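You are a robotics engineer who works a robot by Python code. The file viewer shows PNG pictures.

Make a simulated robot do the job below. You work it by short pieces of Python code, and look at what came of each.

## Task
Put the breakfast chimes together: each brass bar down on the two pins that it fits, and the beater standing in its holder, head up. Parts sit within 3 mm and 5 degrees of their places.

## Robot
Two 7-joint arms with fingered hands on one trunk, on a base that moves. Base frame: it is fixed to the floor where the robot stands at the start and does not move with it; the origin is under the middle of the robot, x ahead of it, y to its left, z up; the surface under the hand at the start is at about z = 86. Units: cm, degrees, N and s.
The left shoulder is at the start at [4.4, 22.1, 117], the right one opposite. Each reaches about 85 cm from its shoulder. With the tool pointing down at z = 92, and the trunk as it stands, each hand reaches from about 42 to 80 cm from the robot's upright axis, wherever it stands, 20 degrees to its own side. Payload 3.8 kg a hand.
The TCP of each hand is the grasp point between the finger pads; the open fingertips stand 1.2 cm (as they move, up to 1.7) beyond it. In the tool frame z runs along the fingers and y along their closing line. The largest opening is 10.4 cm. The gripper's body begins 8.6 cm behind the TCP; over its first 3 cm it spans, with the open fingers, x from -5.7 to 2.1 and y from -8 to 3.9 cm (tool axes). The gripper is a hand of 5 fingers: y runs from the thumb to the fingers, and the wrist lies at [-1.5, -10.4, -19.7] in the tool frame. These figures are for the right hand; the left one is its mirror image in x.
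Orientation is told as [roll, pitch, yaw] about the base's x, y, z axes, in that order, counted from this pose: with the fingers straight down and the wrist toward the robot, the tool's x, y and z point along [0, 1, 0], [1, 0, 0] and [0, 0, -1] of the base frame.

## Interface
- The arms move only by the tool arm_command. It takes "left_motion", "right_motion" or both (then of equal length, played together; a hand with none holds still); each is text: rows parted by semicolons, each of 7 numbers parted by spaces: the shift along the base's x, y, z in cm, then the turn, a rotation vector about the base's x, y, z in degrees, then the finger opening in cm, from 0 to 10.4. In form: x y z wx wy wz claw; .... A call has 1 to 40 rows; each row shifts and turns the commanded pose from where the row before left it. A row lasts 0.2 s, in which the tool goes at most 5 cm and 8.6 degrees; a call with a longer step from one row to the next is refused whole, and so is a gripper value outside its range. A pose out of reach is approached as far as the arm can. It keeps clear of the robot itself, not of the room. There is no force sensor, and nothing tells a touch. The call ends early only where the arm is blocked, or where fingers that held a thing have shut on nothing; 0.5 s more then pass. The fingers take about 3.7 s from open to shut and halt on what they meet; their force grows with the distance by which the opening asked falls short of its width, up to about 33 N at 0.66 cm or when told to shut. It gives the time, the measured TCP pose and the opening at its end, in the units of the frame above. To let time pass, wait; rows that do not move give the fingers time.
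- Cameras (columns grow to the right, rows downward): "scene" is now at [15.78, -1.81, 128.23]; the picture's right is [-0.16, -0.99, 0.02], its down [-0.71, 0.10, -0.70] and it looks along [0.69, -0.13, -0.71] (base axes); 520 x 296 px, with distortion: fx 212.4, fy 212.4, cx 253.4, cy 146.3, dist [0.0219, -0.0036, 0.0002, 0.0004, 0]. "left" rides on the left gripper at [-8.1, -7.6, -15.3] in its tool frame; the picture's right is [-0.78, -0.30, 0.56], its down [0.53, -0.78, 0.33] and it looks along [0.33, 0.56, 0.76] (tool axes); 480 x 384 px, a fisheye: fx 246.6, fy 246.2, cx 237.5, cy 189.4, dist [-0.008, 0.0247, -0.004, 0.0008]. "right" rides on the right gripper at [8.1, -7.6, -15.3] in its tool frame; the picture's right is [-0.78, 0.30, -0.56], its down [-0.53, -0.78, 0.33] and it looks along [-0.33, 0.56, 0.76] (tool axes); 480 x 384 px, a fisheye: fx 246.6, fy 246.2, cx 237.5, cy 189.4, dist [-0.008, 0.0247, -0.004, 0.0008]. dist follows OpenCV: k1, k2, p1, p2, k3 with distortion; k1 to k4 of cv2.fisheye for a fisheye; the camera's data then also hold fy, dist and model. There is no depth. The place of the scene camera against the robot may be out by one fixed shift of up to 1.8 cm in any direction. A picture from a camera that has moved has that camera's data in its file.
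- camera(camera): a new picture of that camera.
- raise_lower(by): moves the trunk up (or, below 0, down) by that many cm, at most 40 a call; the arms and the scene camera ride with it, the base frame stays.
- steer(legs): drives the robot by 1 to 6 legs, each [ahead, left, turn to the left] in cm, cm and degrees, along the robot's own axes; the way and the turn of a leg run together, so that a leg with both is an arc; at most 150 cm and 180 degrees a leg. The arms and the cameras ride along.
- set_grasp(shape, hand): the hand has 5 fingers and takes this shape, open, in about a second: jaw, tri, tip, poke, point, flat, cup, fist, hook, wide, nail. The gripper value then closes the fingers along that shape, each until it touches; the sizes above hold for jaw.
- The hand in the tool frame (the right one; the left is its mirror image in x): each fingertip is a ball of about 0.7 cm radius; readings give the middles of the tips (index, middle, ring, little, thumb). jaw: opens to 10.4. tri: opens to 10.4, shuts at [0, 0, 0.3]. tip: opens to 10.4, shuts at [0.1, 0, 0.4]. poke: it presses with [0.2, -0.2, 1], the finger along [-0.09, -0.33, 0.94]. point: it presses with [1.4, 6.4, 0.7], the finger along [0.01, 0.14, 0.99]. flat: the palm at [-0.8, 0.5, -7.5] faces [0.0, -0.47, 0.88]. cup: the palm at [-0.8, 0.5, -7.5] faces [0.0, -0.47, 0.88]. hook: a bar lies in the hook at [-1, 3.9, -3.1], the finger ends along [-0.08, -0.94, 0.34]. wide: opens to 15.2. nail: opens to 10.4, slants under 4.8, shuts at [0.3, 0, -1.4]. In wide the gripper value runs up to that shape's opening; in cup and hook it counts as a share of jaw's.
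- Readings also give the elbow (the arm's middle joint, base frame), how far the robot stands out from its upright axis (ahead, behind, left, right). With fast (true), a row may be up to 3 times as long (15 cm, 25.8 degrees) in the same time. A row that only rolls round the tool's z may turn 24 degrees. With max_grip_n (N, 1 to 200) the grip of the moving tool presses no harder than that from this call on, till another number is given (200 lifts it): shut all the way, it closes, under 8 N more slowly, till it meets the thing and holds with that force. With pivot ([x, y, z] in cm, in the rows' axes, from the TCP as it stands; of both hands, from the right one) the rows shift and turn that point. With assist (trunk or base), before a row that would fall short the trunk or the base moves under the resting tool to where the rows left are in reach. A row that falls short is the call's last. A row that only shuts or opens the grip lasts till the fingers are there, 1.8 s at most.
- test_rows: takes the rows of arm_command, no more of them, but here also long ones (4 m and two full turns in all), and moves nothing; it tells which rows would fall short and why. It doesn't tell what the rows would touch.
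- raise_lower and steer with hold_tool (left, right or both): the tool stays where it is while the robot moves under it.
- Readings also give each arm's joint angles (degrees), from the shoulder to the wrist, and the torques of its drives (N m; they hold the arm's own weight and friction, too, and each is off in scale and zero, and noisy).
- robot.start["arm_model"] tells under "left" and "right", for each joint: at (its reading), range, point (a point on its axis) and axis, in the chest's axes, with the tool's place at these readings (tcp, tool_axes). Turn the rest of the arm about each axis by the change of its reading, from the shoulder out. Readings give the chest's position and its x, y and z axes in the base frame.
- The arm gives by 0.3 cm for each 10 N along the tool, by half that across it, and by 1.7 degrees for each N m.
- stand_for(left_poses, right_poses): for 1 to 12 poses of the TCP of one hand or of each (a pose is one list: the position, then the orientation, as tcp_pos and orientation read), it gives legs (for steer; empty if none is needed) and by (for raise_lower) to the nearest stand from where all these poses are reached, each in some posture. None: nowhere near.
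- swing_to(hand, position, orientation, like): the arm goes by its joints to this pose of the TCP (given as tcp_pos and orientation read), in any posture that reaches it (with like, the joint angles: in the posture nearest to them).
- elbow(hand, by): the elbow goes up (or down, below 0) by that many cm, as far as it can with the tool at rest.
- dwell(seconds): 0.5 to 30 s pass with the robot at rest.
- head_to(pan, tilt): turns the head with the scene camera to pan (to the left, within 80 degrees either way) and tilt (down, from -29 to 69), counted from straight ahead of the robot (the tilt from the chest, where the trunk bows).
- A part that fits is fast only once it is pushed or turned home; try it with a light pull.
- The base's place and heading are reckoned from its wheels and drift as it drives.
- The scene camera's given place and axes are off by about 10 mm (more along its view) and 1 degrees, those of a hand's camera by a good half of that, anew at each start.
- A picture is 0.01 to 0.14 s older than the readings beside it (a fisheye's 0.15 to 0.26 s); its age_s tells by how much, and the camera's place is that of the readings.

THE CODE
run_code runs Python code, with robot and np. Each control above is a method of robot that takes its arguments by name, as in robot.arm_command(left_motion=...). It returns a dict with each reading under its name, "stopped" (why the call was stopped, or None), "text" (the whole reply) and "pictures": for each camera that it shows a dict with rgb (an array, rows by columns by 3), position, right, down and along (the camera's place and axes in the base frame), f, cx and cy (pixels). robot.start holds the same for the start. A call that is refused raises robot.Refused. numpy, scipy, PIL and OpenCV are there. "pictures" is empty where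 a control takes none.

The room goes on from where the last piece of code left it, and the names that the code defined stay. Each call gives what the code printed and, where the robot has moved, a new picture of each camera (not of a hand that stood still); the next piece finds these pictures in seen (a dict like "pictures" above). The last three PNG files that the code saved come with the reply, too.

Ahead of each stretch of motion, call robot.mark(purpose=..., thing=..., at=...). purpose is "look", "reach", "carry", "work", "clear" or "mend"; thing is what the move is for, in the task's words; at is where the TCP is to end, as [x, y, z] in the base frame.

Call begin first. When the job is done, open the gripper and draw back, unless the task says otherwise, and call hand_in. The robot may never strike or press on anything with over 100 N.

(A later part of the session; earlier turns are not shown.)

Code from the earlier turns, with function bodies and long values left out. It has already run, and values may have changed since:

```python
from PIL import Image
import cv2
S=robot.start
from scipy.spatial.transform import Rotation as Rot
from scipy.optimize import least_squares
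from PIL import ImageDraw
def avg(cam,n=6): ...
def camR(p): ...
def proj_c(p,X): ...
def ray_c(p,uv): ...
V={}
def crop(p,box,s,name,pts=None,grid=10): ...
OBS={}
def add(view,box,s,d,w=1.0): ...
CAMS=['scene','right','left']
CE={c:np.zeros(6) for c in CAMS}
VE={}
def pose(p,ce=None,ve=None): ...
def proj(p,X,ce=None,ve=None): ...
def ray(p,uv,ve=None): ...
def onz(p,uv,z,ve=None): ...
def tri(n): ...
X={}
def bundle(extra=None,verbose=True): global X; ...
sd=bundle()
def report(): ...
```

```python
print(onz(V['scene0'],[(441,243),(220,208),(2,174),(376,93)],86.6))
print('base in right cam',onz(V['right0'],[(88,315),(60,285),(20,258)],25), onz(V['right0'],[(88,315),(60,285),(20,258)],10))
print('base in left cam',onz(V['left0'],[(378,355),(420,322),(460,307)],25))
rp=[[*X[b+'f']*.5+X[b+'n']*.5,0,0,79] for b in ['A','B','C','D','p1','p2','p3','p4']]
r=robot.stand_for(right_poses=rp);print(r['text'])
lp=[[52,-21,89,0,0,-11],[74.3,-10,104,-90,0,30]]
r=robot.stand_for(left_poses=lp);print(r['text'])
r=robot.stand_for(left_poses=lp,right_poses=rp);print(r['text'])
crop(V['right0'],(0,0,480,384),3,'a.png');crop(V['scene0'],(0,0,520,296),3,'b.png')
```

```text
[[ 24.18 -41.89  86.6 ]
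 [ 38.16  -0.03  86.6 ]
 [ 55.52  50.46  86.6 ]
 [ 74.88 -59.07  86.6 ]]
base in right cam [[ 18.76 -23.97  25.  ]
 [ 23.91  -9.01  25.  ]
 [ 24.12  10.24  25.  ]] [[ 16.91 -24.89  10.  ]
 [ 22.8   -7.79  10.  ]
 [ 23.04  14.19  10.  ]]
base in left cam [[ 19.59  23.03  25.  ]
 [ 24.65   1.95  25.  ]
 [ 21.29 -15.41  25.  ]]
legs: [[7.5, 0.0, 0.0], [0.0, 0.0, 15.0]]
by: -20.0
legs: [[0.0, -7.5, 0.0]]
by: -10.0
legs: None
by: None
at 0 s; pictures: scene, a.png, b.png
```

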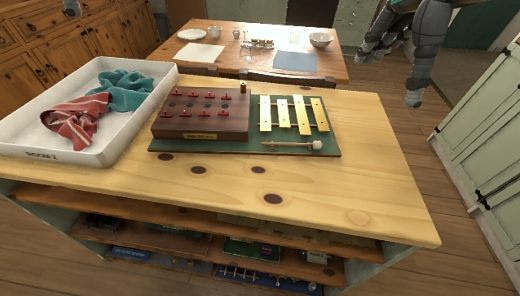

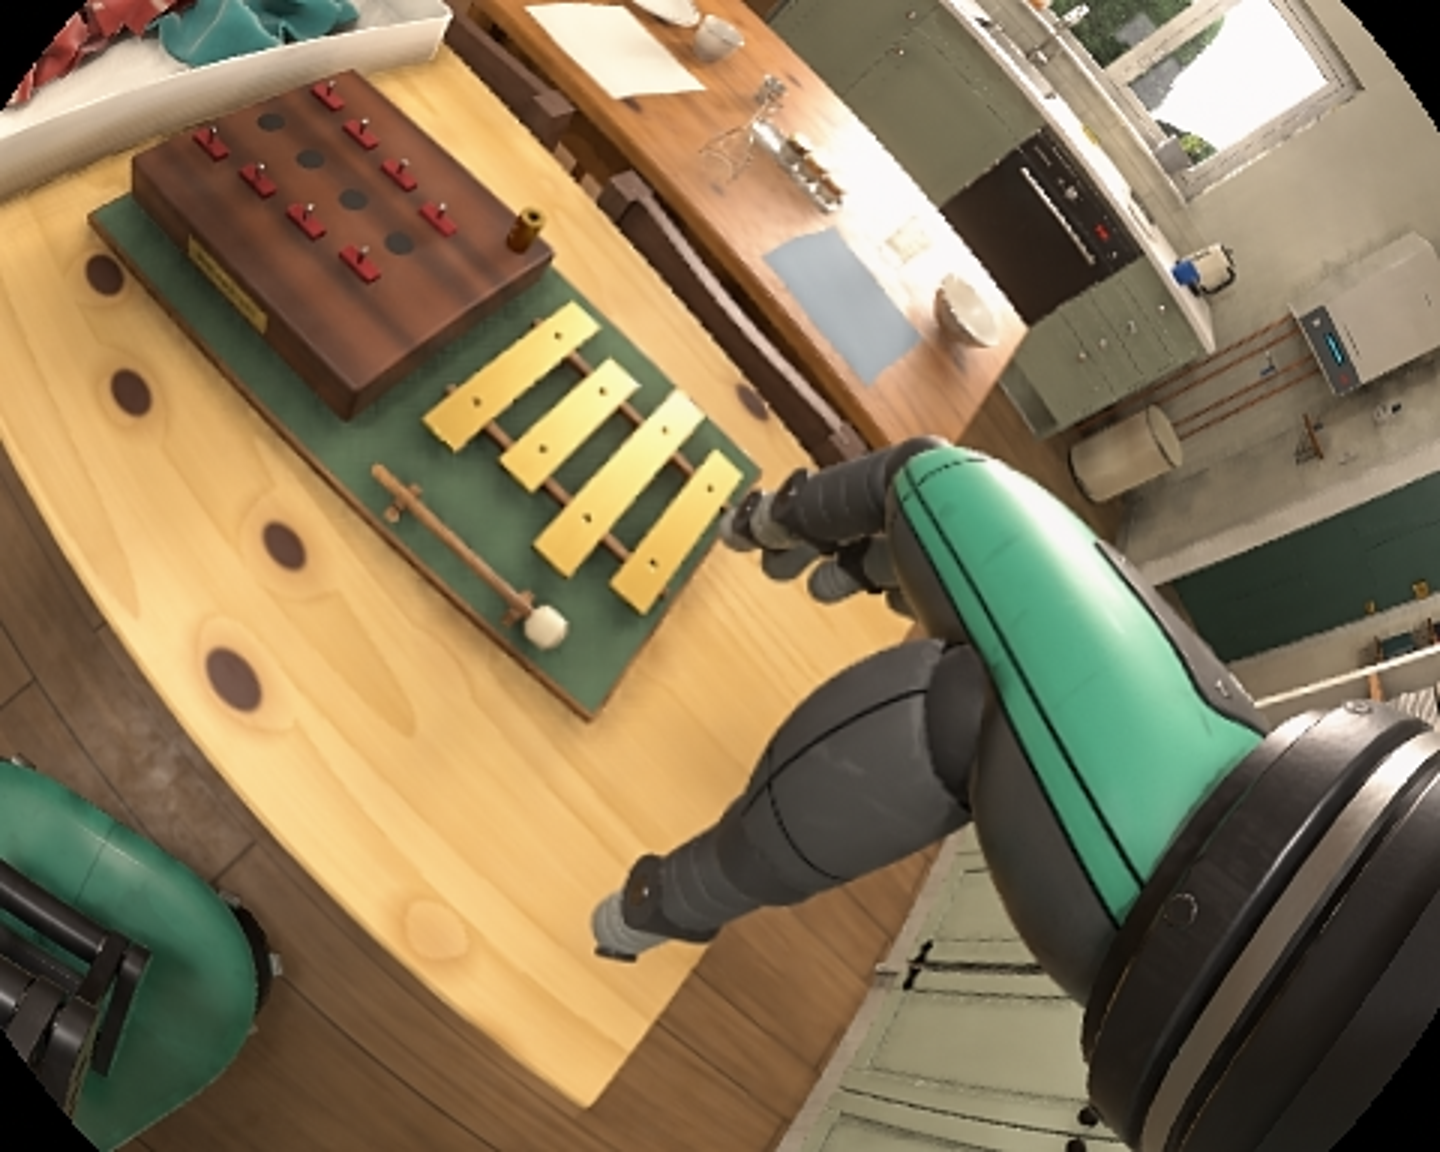

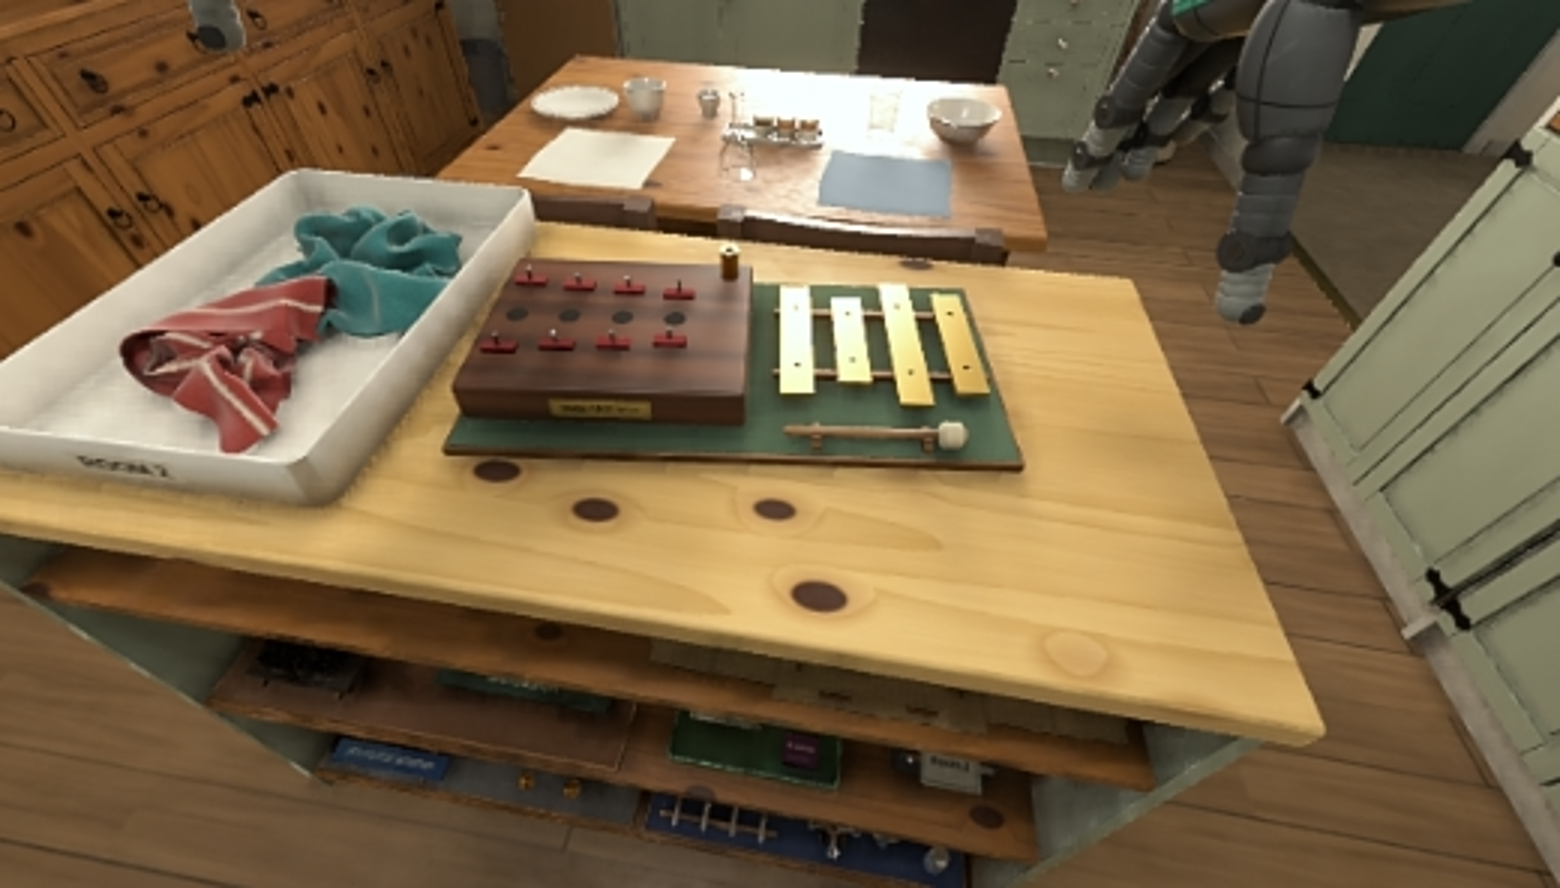

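```python
n=np.array([np.cos(np.radians(-18.7)),np.sin(np.radians(-18.7)),0])
q=onz(V['scene0'],[(103,259),(200,277),(300,294)],0);print(q,q@n)
q=onz(V['scene0'],[(106,257),(200,277),(300,294)],6);print(q,q@n)
q=onz(V['right0'],[(93,322),(88,335),(80,299),(7,253)],8);print('wheels',q,q@n)
q=onz(V['right0'],[(84,325),(78,305),(60,285),(35,268),(5,254)],22);print('body',q,q@n)
AM=S['arm_model']
R0=np.array([[0,1,0],[1,0,0],[0,0,-1.]]).T
def ori2R(o): return Rot.from_euler('xyz',o,degrees=True).as_matrix()@R0
def R2ori(R): return Rot.from_matrix(R@R0.T).as_euler('xyz',degrees=True)
def fk(q,h='right'):
    m=AM[h];R=np.eye(3);t=np.zeros(3);pts=[]
    for i in range(7):
        a=np.array(m['axis'][i]);p=np.array(m['point'][i]);pts.append(R@p+t)
        Ri=Rot.from_rotvec(a/np.linalg.norm(a)*np.radians(q[i]-m['at'][i])).as_matrix()
        t=t+R@(p-Ri@p);R=R@Ri
    return R@np.array(m['tcp'])+t,R@np.array(m['tool_axes']).T,np.array(pts)
def ik(p,R,cp,cR,q0,h='right'):
    pl=cR.T@(np.array(p)-cp);Rl=cR.T@R;rg=np.array(AM[h]['range']);mid=rg.mean(1);half=(rg[:,1]-rg[:,0])/2
    def f(q):
        a,b,_=fk(q,h);return np.r_[a-pl,np.degrees(Rot.from_matrix(b@Rl.T).as_rotvec())*.3,0.05*((q-mid)/half)**3]
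    s=least_squares(f,np.clip(q0,rg[:,0]+1,rg[:,1]-1),bounds=(rg[:,0],rg[:,1]))
    return s.x,np.linalg.norm(s.fun[:6])
cR0=np.array(S['chest axes']).T;cp0=np.array(S['chest position'])
a_=np.array([np.cos(np.radians(-10.9)),np.sin(np.radians(-10.9)),0]);u_=np.array([-a_[1],a_[0],0]);ez=np.array([0,0,1.])
def frame(y,z): return np.array([np.cross(y,z),y,z]).T
ph=np.radians(35)
Rb=ori2R([0,0,79.1])
T={'D':([63.9,-32,89],Rb),'C':([64.9,-26.7,89],Rb),'A':([67,-15.8,89],Rb),'p1':([70.5,11.5,93],Rb),'p4':([67.4,-3.6,93],Rb),
 'bp':([51,-26.5,89],frame(a_,-ez*np.cos(ph)+u_*np.sin(ph))),'bh':([74.3,-10,108],frame(u_,a_*np.cos(ph)-ez*np.sin(ph)))}
for st in [(11,10,10,0),(11,10,10,-6),(12,10,0,-6),(10,8,15,-6),(8,5,15,-6)]:
    Rz=Rot.from_euler('z',st[2],degrees=True).as_matrix();cp=Rz@cp0+[st[0],st[1],st[3]];cR=Rz@cR0
    print(st,'adv',np.array([st[0],st[1],0])@n)
    for k,(p,R) in T.items():
        q,e=ik(p,R,cp,cR,np.array([70,40,20,60,90,-70,0.]));print('  ',k,q.round(0),round(e,2))
```

```text
[[ 64.74  70.76   0.  ]
 [ 46.99  18.48   0.  ]
 [ 31.3  -31.18   0.  ]] [38.63 38.59 39.65]
[[ 63.2   66.12   6.  ]
 [ 45.52  17.49   6.  ]
 [ 30.56 -29.87   6.  ]] [38.67 37.51 38.52]
wheels [[ 14.72 -28.4    8.  ]
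 [  7.9  -28.66   8.  ]
 [ 21.66 -18.64   8.  ]
 [ 21.17  21.37   8.  ]] [23.05 16.67 26.49 13.21]
body [[ 13.76 -24.32  22.  ]
 [ 20.16 -18.81  22.  ]
 [ 23.69  -8.76  22.  ]
 [ 24.04   3.51  22.  ]
 [ 21.54  17.46  22.  ]] [20.83 25.13 25.25 21.65 14.81]
(11, 10, 10, 0) adv 7.213183149349554
   D [ 40.  74. -31.  67. 114. -85. -86.] 0.0
   C [ 40.  72. -32.  74. 111. -81. -79.] 0.0
   A [ 51.  66. -42.  83. 105. -74. -64.] 0.0
   p1 [ 75.  34. -64.  76.  90. -68. -35.] 0.0
   p4 [ 66.  58. -56.  90. 100. -70. -46.] 0.0
   bp [  86.  126. -108.  124.  119.  -21.    0.] 0.0
   bh [ 55.  76. -38. 114.  71. -43. -51.] 0.0
(11, 10, 10, -6) adv 7.213183149349554
   D [ 54.  79. -42.  69. 118. -88. -82.] 0.0
   C [ 54.  77. -41.  76. 115. -84. -75.] 0.0
   A [ 62.  69. -49.  85. 109. -77. -60.] 0.0
   p1 [ 83.  35. -66.  77.  94. -71. -32.] 0.0
   p4 [ 76.  59. -60.  90. 104. -74. -42.] 0.0
   bp [ 88. 131. -98. 127. 116. -31.   9.] 0.0
   bh [ 70.  75. -44. 111.  76. -50. -52.] 0.0
(12, 10, 0, -6) adv 8.160393427095583
   D [ 76.  64. -62.  62. 115. -89. -82.] 0.0
   C [ 74.  62. -61.  70. 113. -85. -75.] 0.0
   A [ 75.  54. -61.  77. 107. -79. -61.] 0.0
   p1 [ 86.  19. -68.  66.  95. -72. -37.] 0.0
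   p4 [ 82.  43. -65.  82. 103. -76. -45.] 0.0
   bp [-21.  40.  44. 125.  78. -73.  21.] 0.0
   bh [ 79.  58. -52. 105.  74. -52. -54.] 0.0
(10, 8, 15, -6) adv 6.9071988527748776
   D [ 14.  83.  -2.  74. 118. -86. -80.] 0.0
   C [ 25.  81. -13.  81. 116. -82. -72.] 0.0
   A [ 52.  74. -39.  88. 109. -76. -58.] 0.0
   p1 [ 82.  39. -65.  78.  94. -70. -30.] 0.0
   p4 [ 73.  64. -57.  93. 103. -73. -40.] 0.0
   bp [ 85. 137. -98. 130. 116. -28.  10.] 0.0
   bh [ 66.  80. -40. 114.  75. -49. -48.] 0.0
(8, 5, 15, -6) adv 5.974617269039849
   D [ 37.  80. -25.  74. 116. -85. -77.] 0.0
   C [ 45.  78. -32.  79. 114. -81. -69.] 0.0
   A [ 61.  69. -47.  84. 107. -75. -56.] 0.0
   p1 [ 84.  31. -65.  69.  92. -71. -32.] 0.0
   p4 [ 77.  57. -60.  87. 101. -73. -39.] 0.0
   bp [ 79. 132. -94. 133. 108. -22.  23.] 0.0
   bh [ 75.  73. -49. 110.  70. -51. -46.] 0.0
at 0 s; pictures: none, as the robot has not moved
```

```python
robot.mark(purpose='reach',thing='longest brass bar',at=[64.9,-26.7,89.0])
r=robot.steer(legs=[[9.8,7.0,12]]);print(r['text'])
r=robot.set_grasp(shape='tri',hand='right');print(r['text'])
last=r
```

```text
time_s: 1.6
left_tcp_pos: [60.16, 32.78, 121.39]
left_orientation: [0.1, -0.1, 11.8]
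left_grip_width: 10.36
left_shape: jaw
left_fingertips: [[-0.62, 5.8, 0.31], [1.06, 5.95, 0.35], [2.8, 5.98, -0.09], [4.31, 5.65, -1.89], [-0.01, -5.91, 0.19]]
left_joint angles: [91.4, 25.4, -39.3, 90.6, 49.0, -113.3, 39.0]
left_joint torques: [14.85, 1.06, 5.63, 1.22, -0.7, 0.61, -0.02]
left_elbow: [32.91, 46.9, 116.79]
right_tcp_pos: [52.75, -9.53, 114.62]
right_orientation: [0.1, 0.0, 11.9]
right_grip_width: 10.36
right_shape: jaw
right_fingertips: [[0.65, 5.83, 0.27], [-1.13, 5.92, 0.41], [-2.76, 5.93, 0.02], [-4.36, 5.67, -1.89], [-0.01, -5.91, 0.24]]
right_joint angles: [16.5, 110.3, 20.3, 131.7, 98.3, -72.0, 48.7]
right_joint torques: [5.82, 5.06, 6.5, -5.18, -0.68, 0.44, 0.02]
right_elbow: [23.52, -39.26, 128.37]
trunk travel left (down, up): [-24.7, 21.0]
robot x, y, heading: [8.66, 8.0, 12.0]
stands out: [63.0, 36.7, 40.6, 57.1]
chest position: [8.81, 7.92, 117.47]
chest axes: [[0.9722, 0.204, -0.1146], [-0.2052, 0.9787, 0.002], [0.1126, 0.0216, 0.9934]]
head pan, tilt: [-9.3, 38.8]
time_s: 2.5
left_tcp_pos: [60.31, 32.95, 121.2]
left_orientation: [0.0, 0.0, 11.8]
left_grip_width: 10.36
left_shape: jaw
left_fingertips: [[-0.62, 5.8, 0.31], [1.06, 5.95, 0.35], [2.8, 5.98, -0.09], [4.31, 5.65, -1.89], [-0.01, -5.91, 0.19]]
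left_joint angles: [91.4, 25.4, -39.4, 90.6, 49.0, -113.3, 39.0]
left_joint torques: [15.29, 0.84, 5.96, 1.28, -0.5, 0.6, 0.0]
left_elbow: [32.9, 46.92, 116.5]
right_tcp_pos: [53.12, -9.22, 114.76]
right_orientation: [0.0, 0.1, 11.9]
right_grip_width: 10.19
right_shape: tri
right_fingertips: [[0.79, 5.85, 0.25], [-0.87, 5.9, 0.41], [-2.61, -0.83, -5.16], [-3.72, -0.91, -5.57], [-0.01, -5.91, 0.24]]
right_joint angles: [16.5, 110.3, 20.3, 131.8, 98.3, -72.0, 48.7]
right_joint torques: [5.37, 5.64, 6.97, -5.76, -0.54, 0.4, -0.05]
right_elbow: [23.52, -39.26, 128.37]
trunk travel left (down, up): [-24.7, 21.0]
robot x, y, heading: [8.67, 8.01, 12.0]
stands out: [63.3, 36.7, 40.8, 56.9]
chest position: [9.06, 8.16, 117.5]
chest axes: [[0.9721, 0.2034, -0.117], [-0.2048, 0.9788, -0.0002], [0.1145, 0.0242, 0.9931]]
head pan, tilt: [-9.3, 38.9]
at 2 s; pictures: scene, right, left
```

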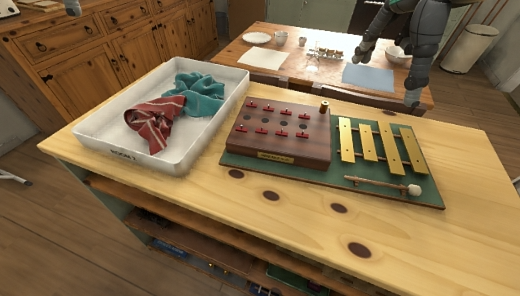

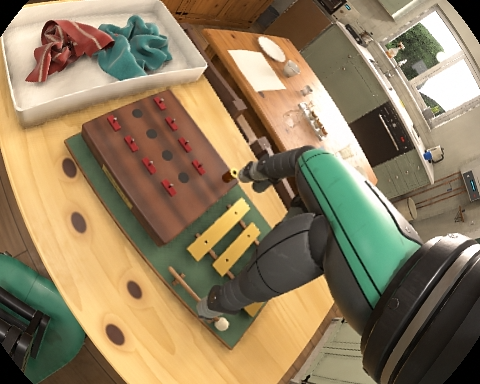

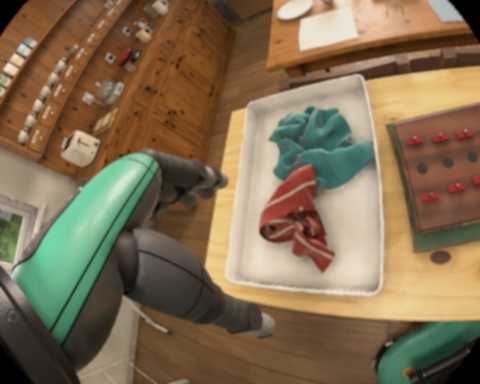

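```python
def snap(tag,cams=('scene','right'),n=6):
    for c in cams:
        V[c+tag]=avg(c,n);V[c+tag]['cam']=c;V[c+tag]['read']={k:v for k,v in last.items() if k!='pictures'}
snap('1',CAMS)
pts=np.array(list(X.values()))
crop(V['scene1'],(210,85,450,225),6,'a.png',proj(V['scene1'],pts))
crop(V['right1'],(55,80,255,250),7,'b.png',proj(V['right1'],pts))
crop(V['right1'],(100,185,280,355),7,'c.png',proj(V['right1'],pts))
```

```text
at 2 s; pictures: a.png, b.png, c.png
```

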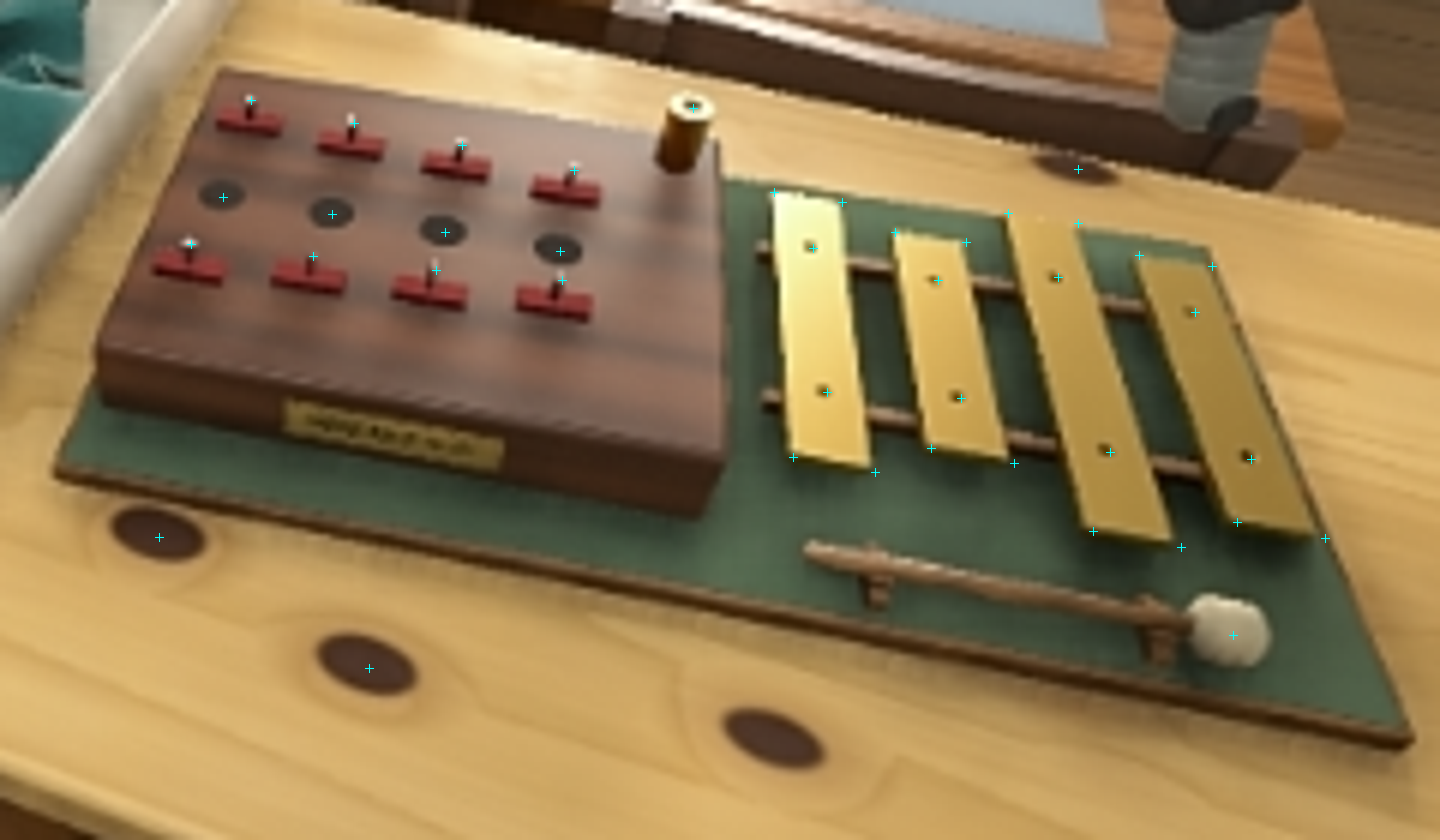

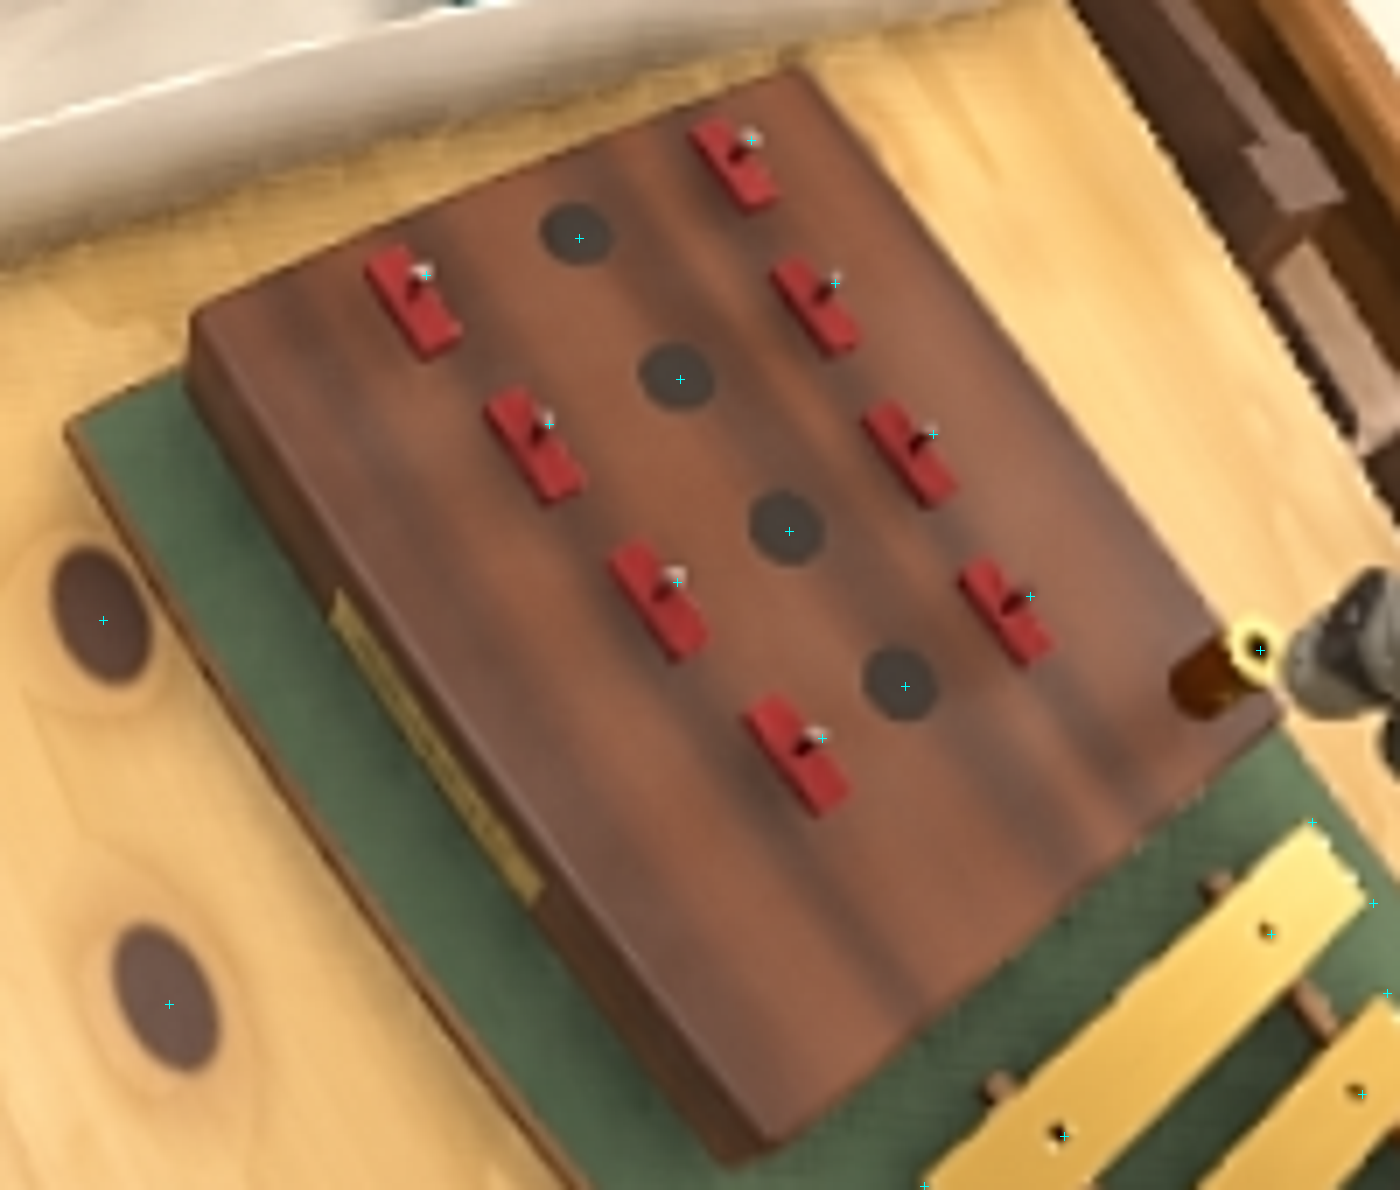

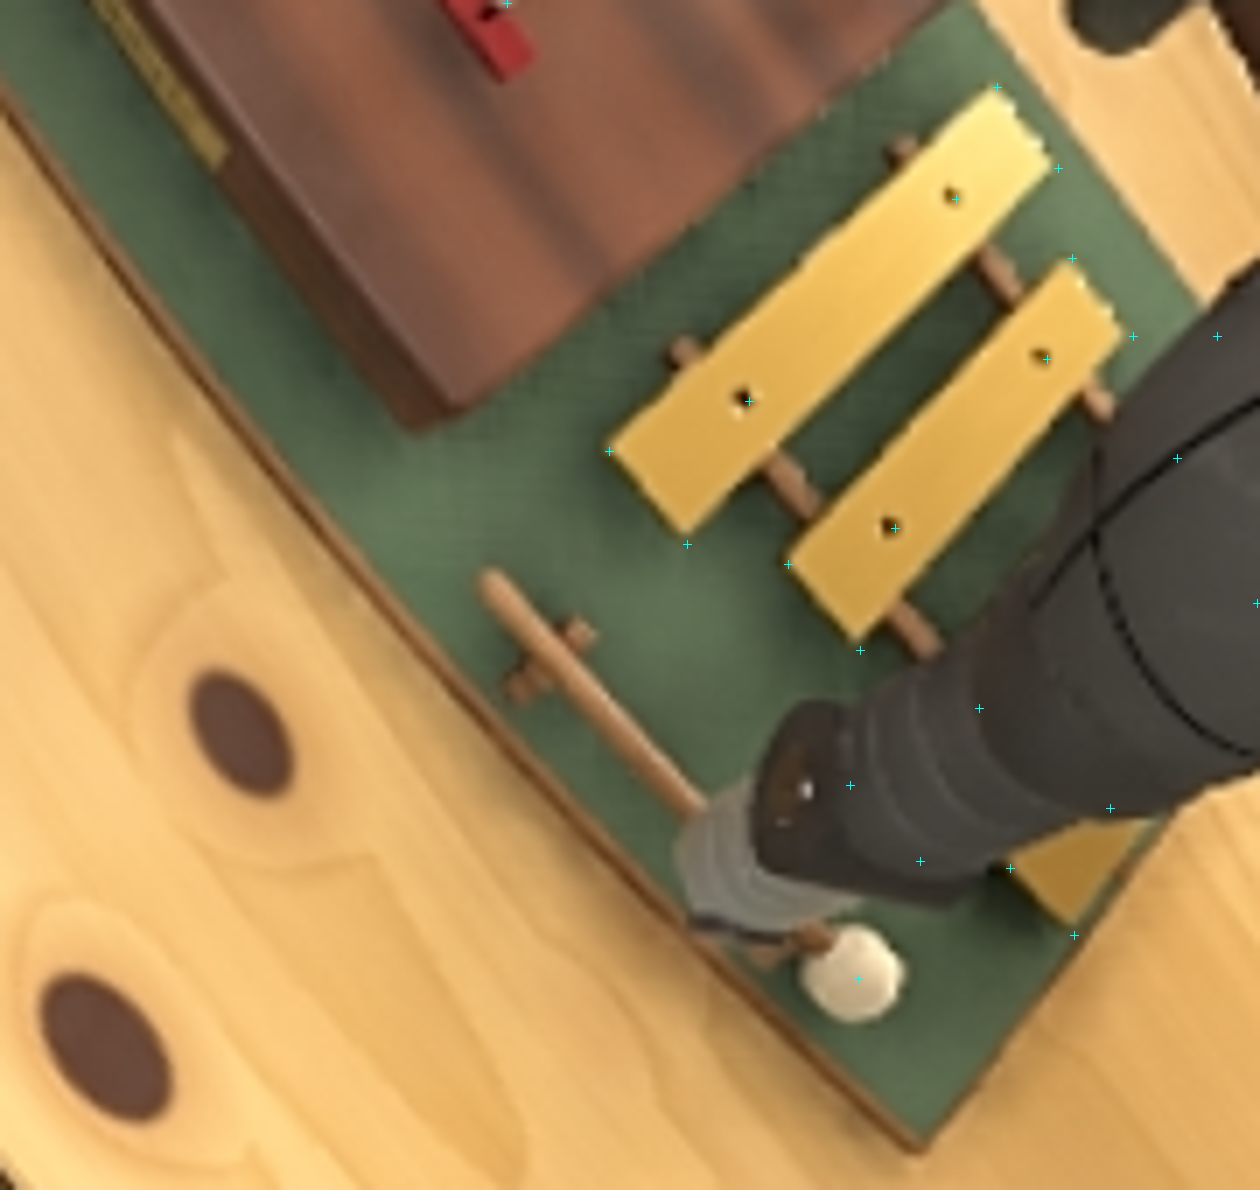

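```python
add('scene1',(210,85),6,dict(Af=(810,246),An=(823,390),Bf=(935,279),Bn=(957,397),Cf=(1055,276),Cn=(1106,450),Df=(1191,311),Dn=(1247,457),d1=(222,194),d2=(331,212),d3=(443,230),d4=(558,249),H=(691,104),K1=(158,533),K2=(367,664),K3=(773,738)))
add('right1',(55,80),7,dict(d1=(576,234),d2=(677,376),d3=(786,528),d4=(900,684),H=(1256,647),K1=(101,616),K2=(165,998)))
add('right1',(55,80),7,dict(p1f=(750,137),p2f=(834,279),p3f=(929,430),p1n=(421,272),p2n=(546,420),p3n=(674,576),p4n=(818,735)),.6)
add('right1',(100,185),7,dict(Af=(951,196),An=(742,400),Bf=(1040,356),Bn=(889,527),K3=(241,734)))
add('right1',(100,185),7,dict(head=(853,974)),.4);add('scene1',(210,85),6,dict(head=(1229,630)),.4)
cmd={'p':np.array(last['right_tcp_pos']),'R':ori2R(last['right_orientation']),'g':10.2}
from scipy.interpolate import CubicSpline, PchipInterpolator
def plan(p,R=None,g=None,via=(),v=3.6,w=7.5,nmin=1,ease=True,gspan=(0,1),rspan=(0,1)):
    p0,Rs,g0=cmd['p'],cmd['R'],cmd['g'];R=Rs if R is None else R;g=g0 if g is None else g
    W=np.array([p0,*via,p],float)
    if len(W)>2:
        for it in range(4):
            Q=[W[0]]
            for i in range(len(W)-1):
                if i>0:Q.append(.75*W[i]+.25*W[i+1])
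                if i<len(W)-2:Q.append(.25*W[i]+.75*W[i+1])
            W=np.array(Q+[W[-1]])
    L=np.r_[0,np.cumsum(np.linalg.norm(np.diff(W,axis=0),axis=1)+1e-9)]
    rv=np.degrees(Rot.from_matrix(R@Rs.T).as_rotvec())
    N=nmin
    while True:
        t=np.linspace(0,1,N+1);s=(0.35*t+0.65*(t*t*(3-2*t))) if ease else t
        PP=np.c_[[np.interp(s*L[-1],L,W[:,k]) for k in range(3)]].T
        sr=np.clip((s-rspan[0])/(rspan[1]-rspan[0]),0,1)
        dP=np.diff(PP,axis=0);dR=np.diff(sr)[:,None]*rv
        if np.linalg.norm(dP,axis=1).max()<=v and np.linalg.norm(dR,axis=1).max()<=w: break
        N+=1
    gs=g0+(g-g0)*np.clip((t[1:]-gspan[0])/(gspan[1]-gspan[0]),0,1)
    rows=np.c_[dP,dR,gs]
    return rows,dict(p=np.array(p,float),R=R,g=g)
def txt(rows): return '; '.join(' '.join('%.3f'%x for x in r) for r in rows)
def show(r):
    print('t',r['time_s'],'stopped',r['stopped'],'tcp',r['right_tcp_pos'],r['right_orientation'],'g',r['right_grip_width'],'| cmd',cmd['p'],R2ori(cmd['R']))
    print('  tips',[r['right_fingertips'][i] for i in (0,1,4)],'q',r['right_joint angles'],'tau',r['right_joint torques'],'chest',r['chest position'])
def run(rows,new,**kw):
    global last
    r=robot.arm_command(right_motion=txt(rows),**kw);cmd.update(new);last=r;show(r);return r
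def go(p,R=None,g=None,grip=None,**kw):
    rows,new=plan(p,R,g,**kw)
    return run(rows,new,**({} if grip is None else {'max_grip_n':grip}))
rows,new=plan([64.9,-26.65,95.5],Rb,4.3,gspan=(0,.85),w=8.3)
print(len(rows));t=robot.test_rows(right_motion=txt(rows)+'; 0 0 -7 0 0 0 4.3; 0 0 10 0 0 0 4.3; 5.6 38.2 0 0 0 0 4.3; 0 0 -6 0 0 0 4.3');print(t['text'])
```

```text
11
every row is in reach
right fingertips at the last pose, as now bent (base frame): [[70.6, 17.3, 92.1], [72.3, 17.1, 92.0], [72.6, 10.2, 97.5], [73.8, 9.9, 98.0], [69.2, 5.7, 92.2]]
at 2 s; pictures: scene
```

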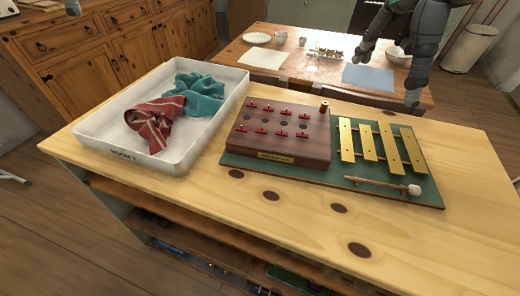

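```python
robot.mark(purpose='reach',thing='longest brass bar',at=[64.9,-26.65,89.0])
r=run(rows,new)
snap('2')
print(r['text'])
crop(V['right2'],(0,0,480,384),3,'a.png',proj(V['right2'],pts))
crop(V['scene2'],(300,60,460,200),7,'b.png',proj(V['scene2'],pts))
```

```text
t 5.4 stopped None tcp [64.68, -26.64, 95.29] [-0.2, -0.2, 79.0] g 5.72 | cmd [ 64.9  -26.65  95.5 ] [ 0.   0.  79.1]
  tips [[0.92, 5.27, 0.44], [-0.91, 2.68, 0.39], [0.08, -2.91, 0.37]] q [38.4, 61.5, -7.1, 75.0, 94.4, -96.9, -69.5] tau [9.98, 7.8, 7.39, 4.49, 0.69, 0.26, 0.01] chest [9.02, 8.12, 117.54]
time_s: 5.4
left_tcp_pos: [60.28, 32.91, 121.23]
left_orientation: [0.0, 0.0, 11.8]
left_grip_width: 10.36
left_shape: jaw
left_fingertips: [[-0.62, 5.8, 0.31], [1.06, 5.95, 0.35], [2.8, 5.98, -0.09], [4.31, 5.65, -1.89], [-0.01, -5.91, 0.19]]
left_joint angles: [91.5, 25.6, -39.5, 90.7, 49.1, -113.2, 39.0]
left_joint torques: [14.92, 0.36, 5.9, 1.36, -0.63, 0.55, -0.08]
left_elbow: [32.85, 47.12, 116.99]
right_tcp_pos: [64.68, -26.64, 95.29]
right_orientation: [-0.2, -0.2, 79.0]
right_grip_width: 5.72
right_shape: tri
right_fingertips: [[0.92, 5.27, 0.44], [-0.91, 2.68, 0.39], [-2.49, -0.77, -5.59], [-3.55, -0.77, -6.24], [0.08, -2.91, 0.37]]
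right_joint angles: [38.4, 61.5, -7.1, 75.0, 94.4, -96.9, -69.5]
right_joint torques: [9.98, 7.8, 7.39, 4.49, 0.69, 0.26, 0.01]
right_elbow: [32.34, -35.61, 106.22]
right joints allow a turn about the tool's z of: [150.0, -100.0]
trunk travel left (down, up): [-24.7, 21.0]
robot x, y, heading: [8.67, 8.0, 12.0]
stands out: [63.3, 36.7, 40.8, 61.2]
chest position: [9.02, 8.12, 117.54]
chest axes: [[0.9722, 0.2034, -0.1163], [-0.2048, 0.9788, 0.0001], [0.1138, 0.0237, 0.9932]]
head pan, tilt: [-9.3, 38.9]
at 6 s; pictures: scene, right, a.png, b.png
```

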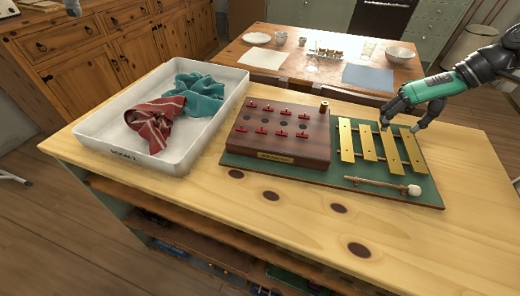

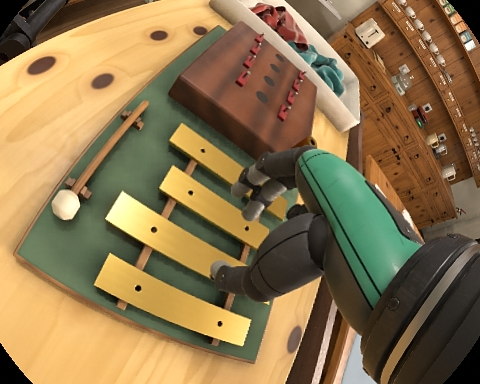

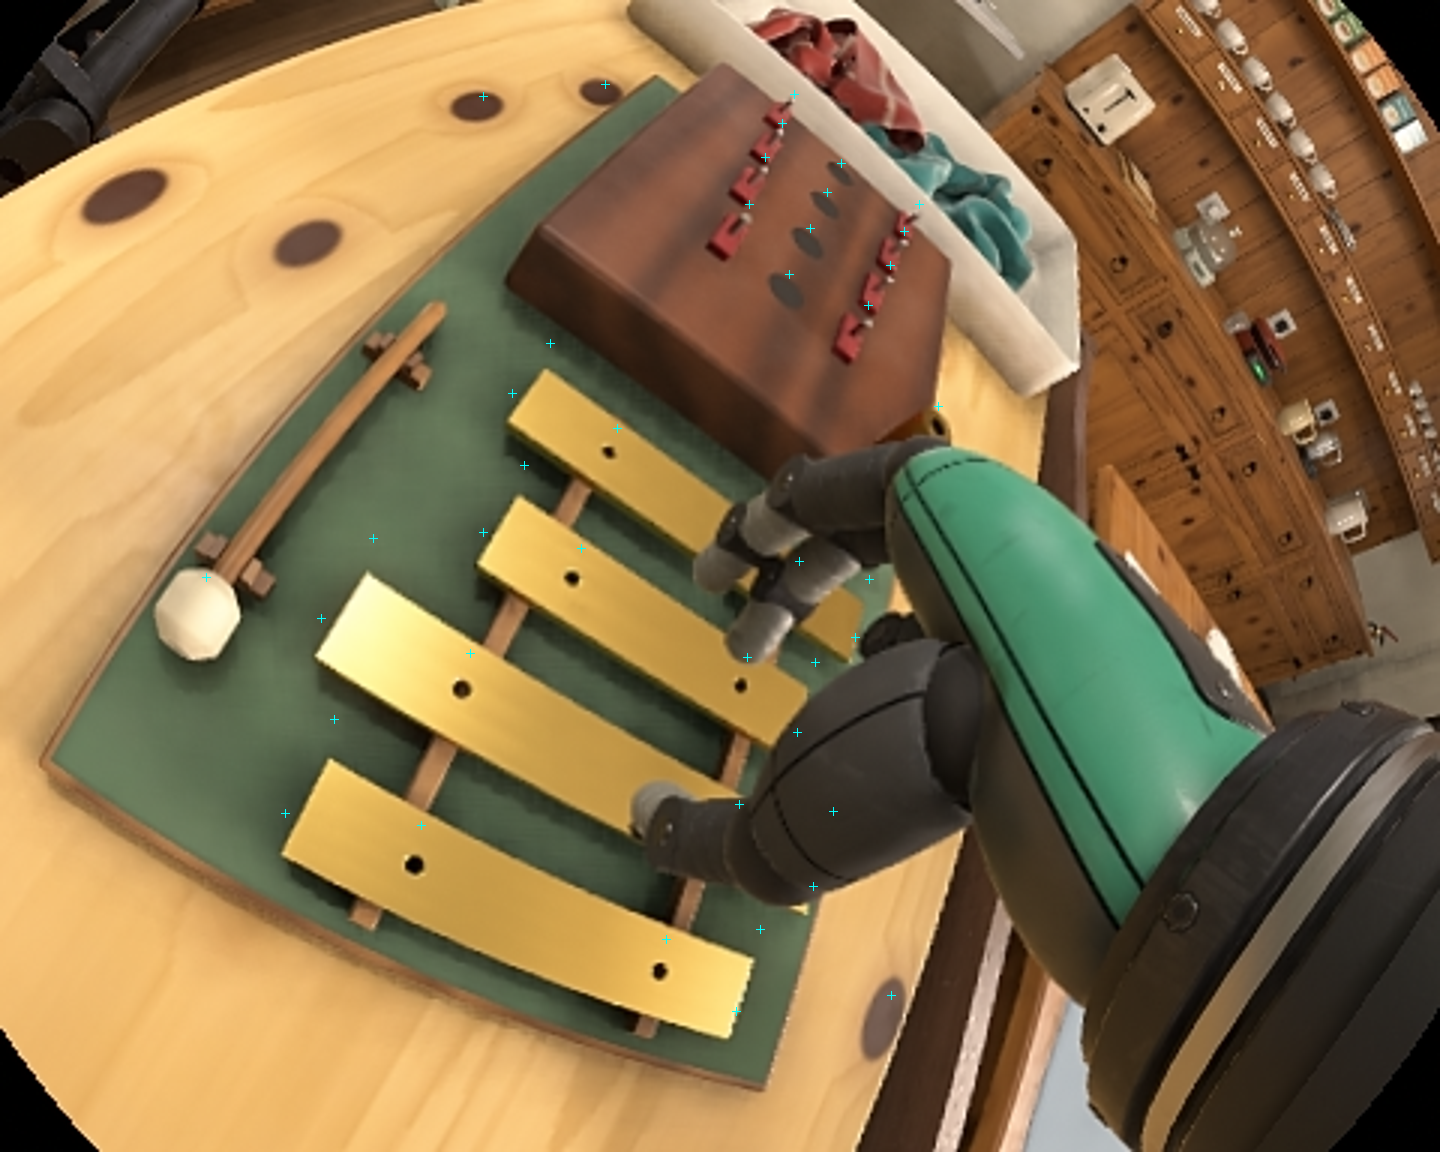

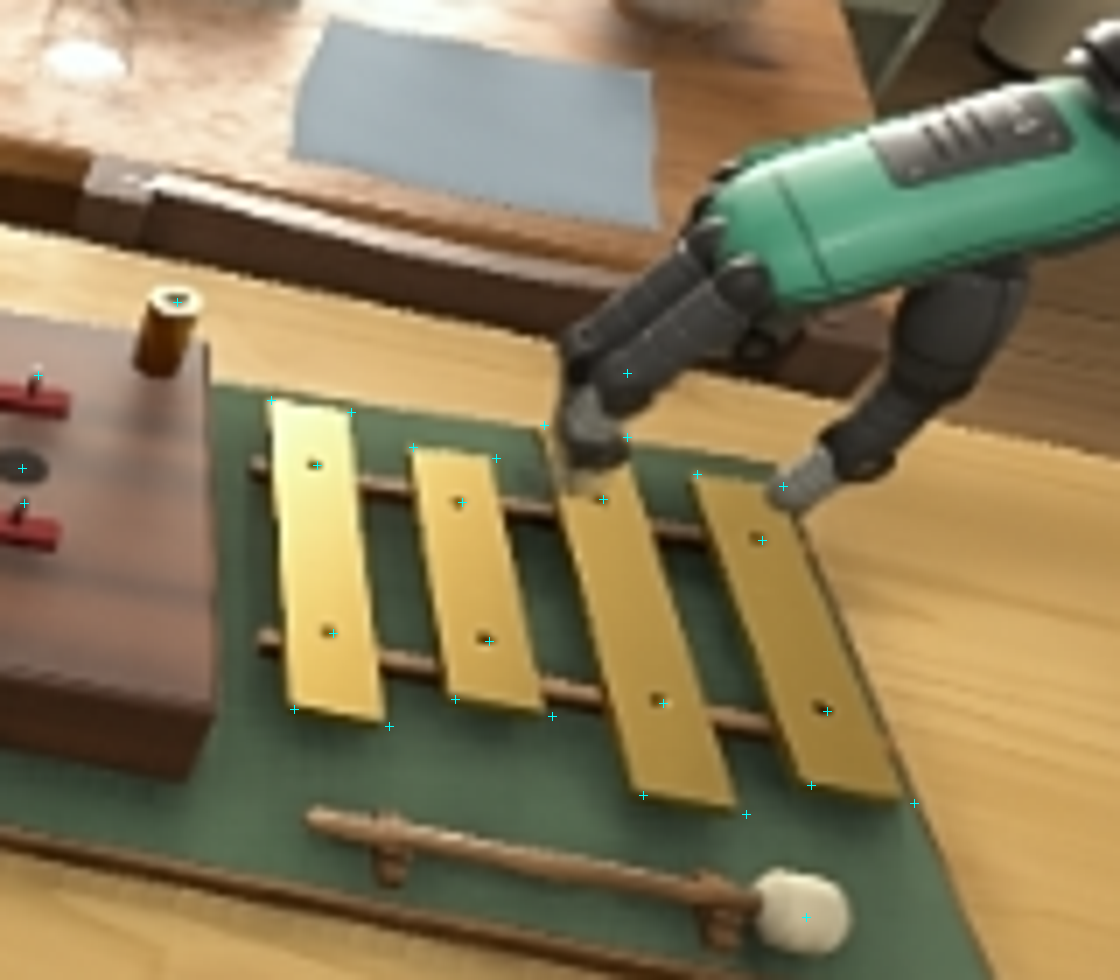

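```python
old=V['right2']
snap('2')
print(old['position'],V['right2']['position'],np.abs(old['rgb'].astype(int)-V['right2']['rgb']).mean())
crop(V['right2'],(20,10,330,160),5,'a.png')
crop(V['right2'],(40,110,320,370),5,'b.png')
```

```text
[ 55.43 -32.64 110.68] [ 55.43 -32.64 110.68] 2.077175564236111
at 6 s; pictures: a.png, b.png
```

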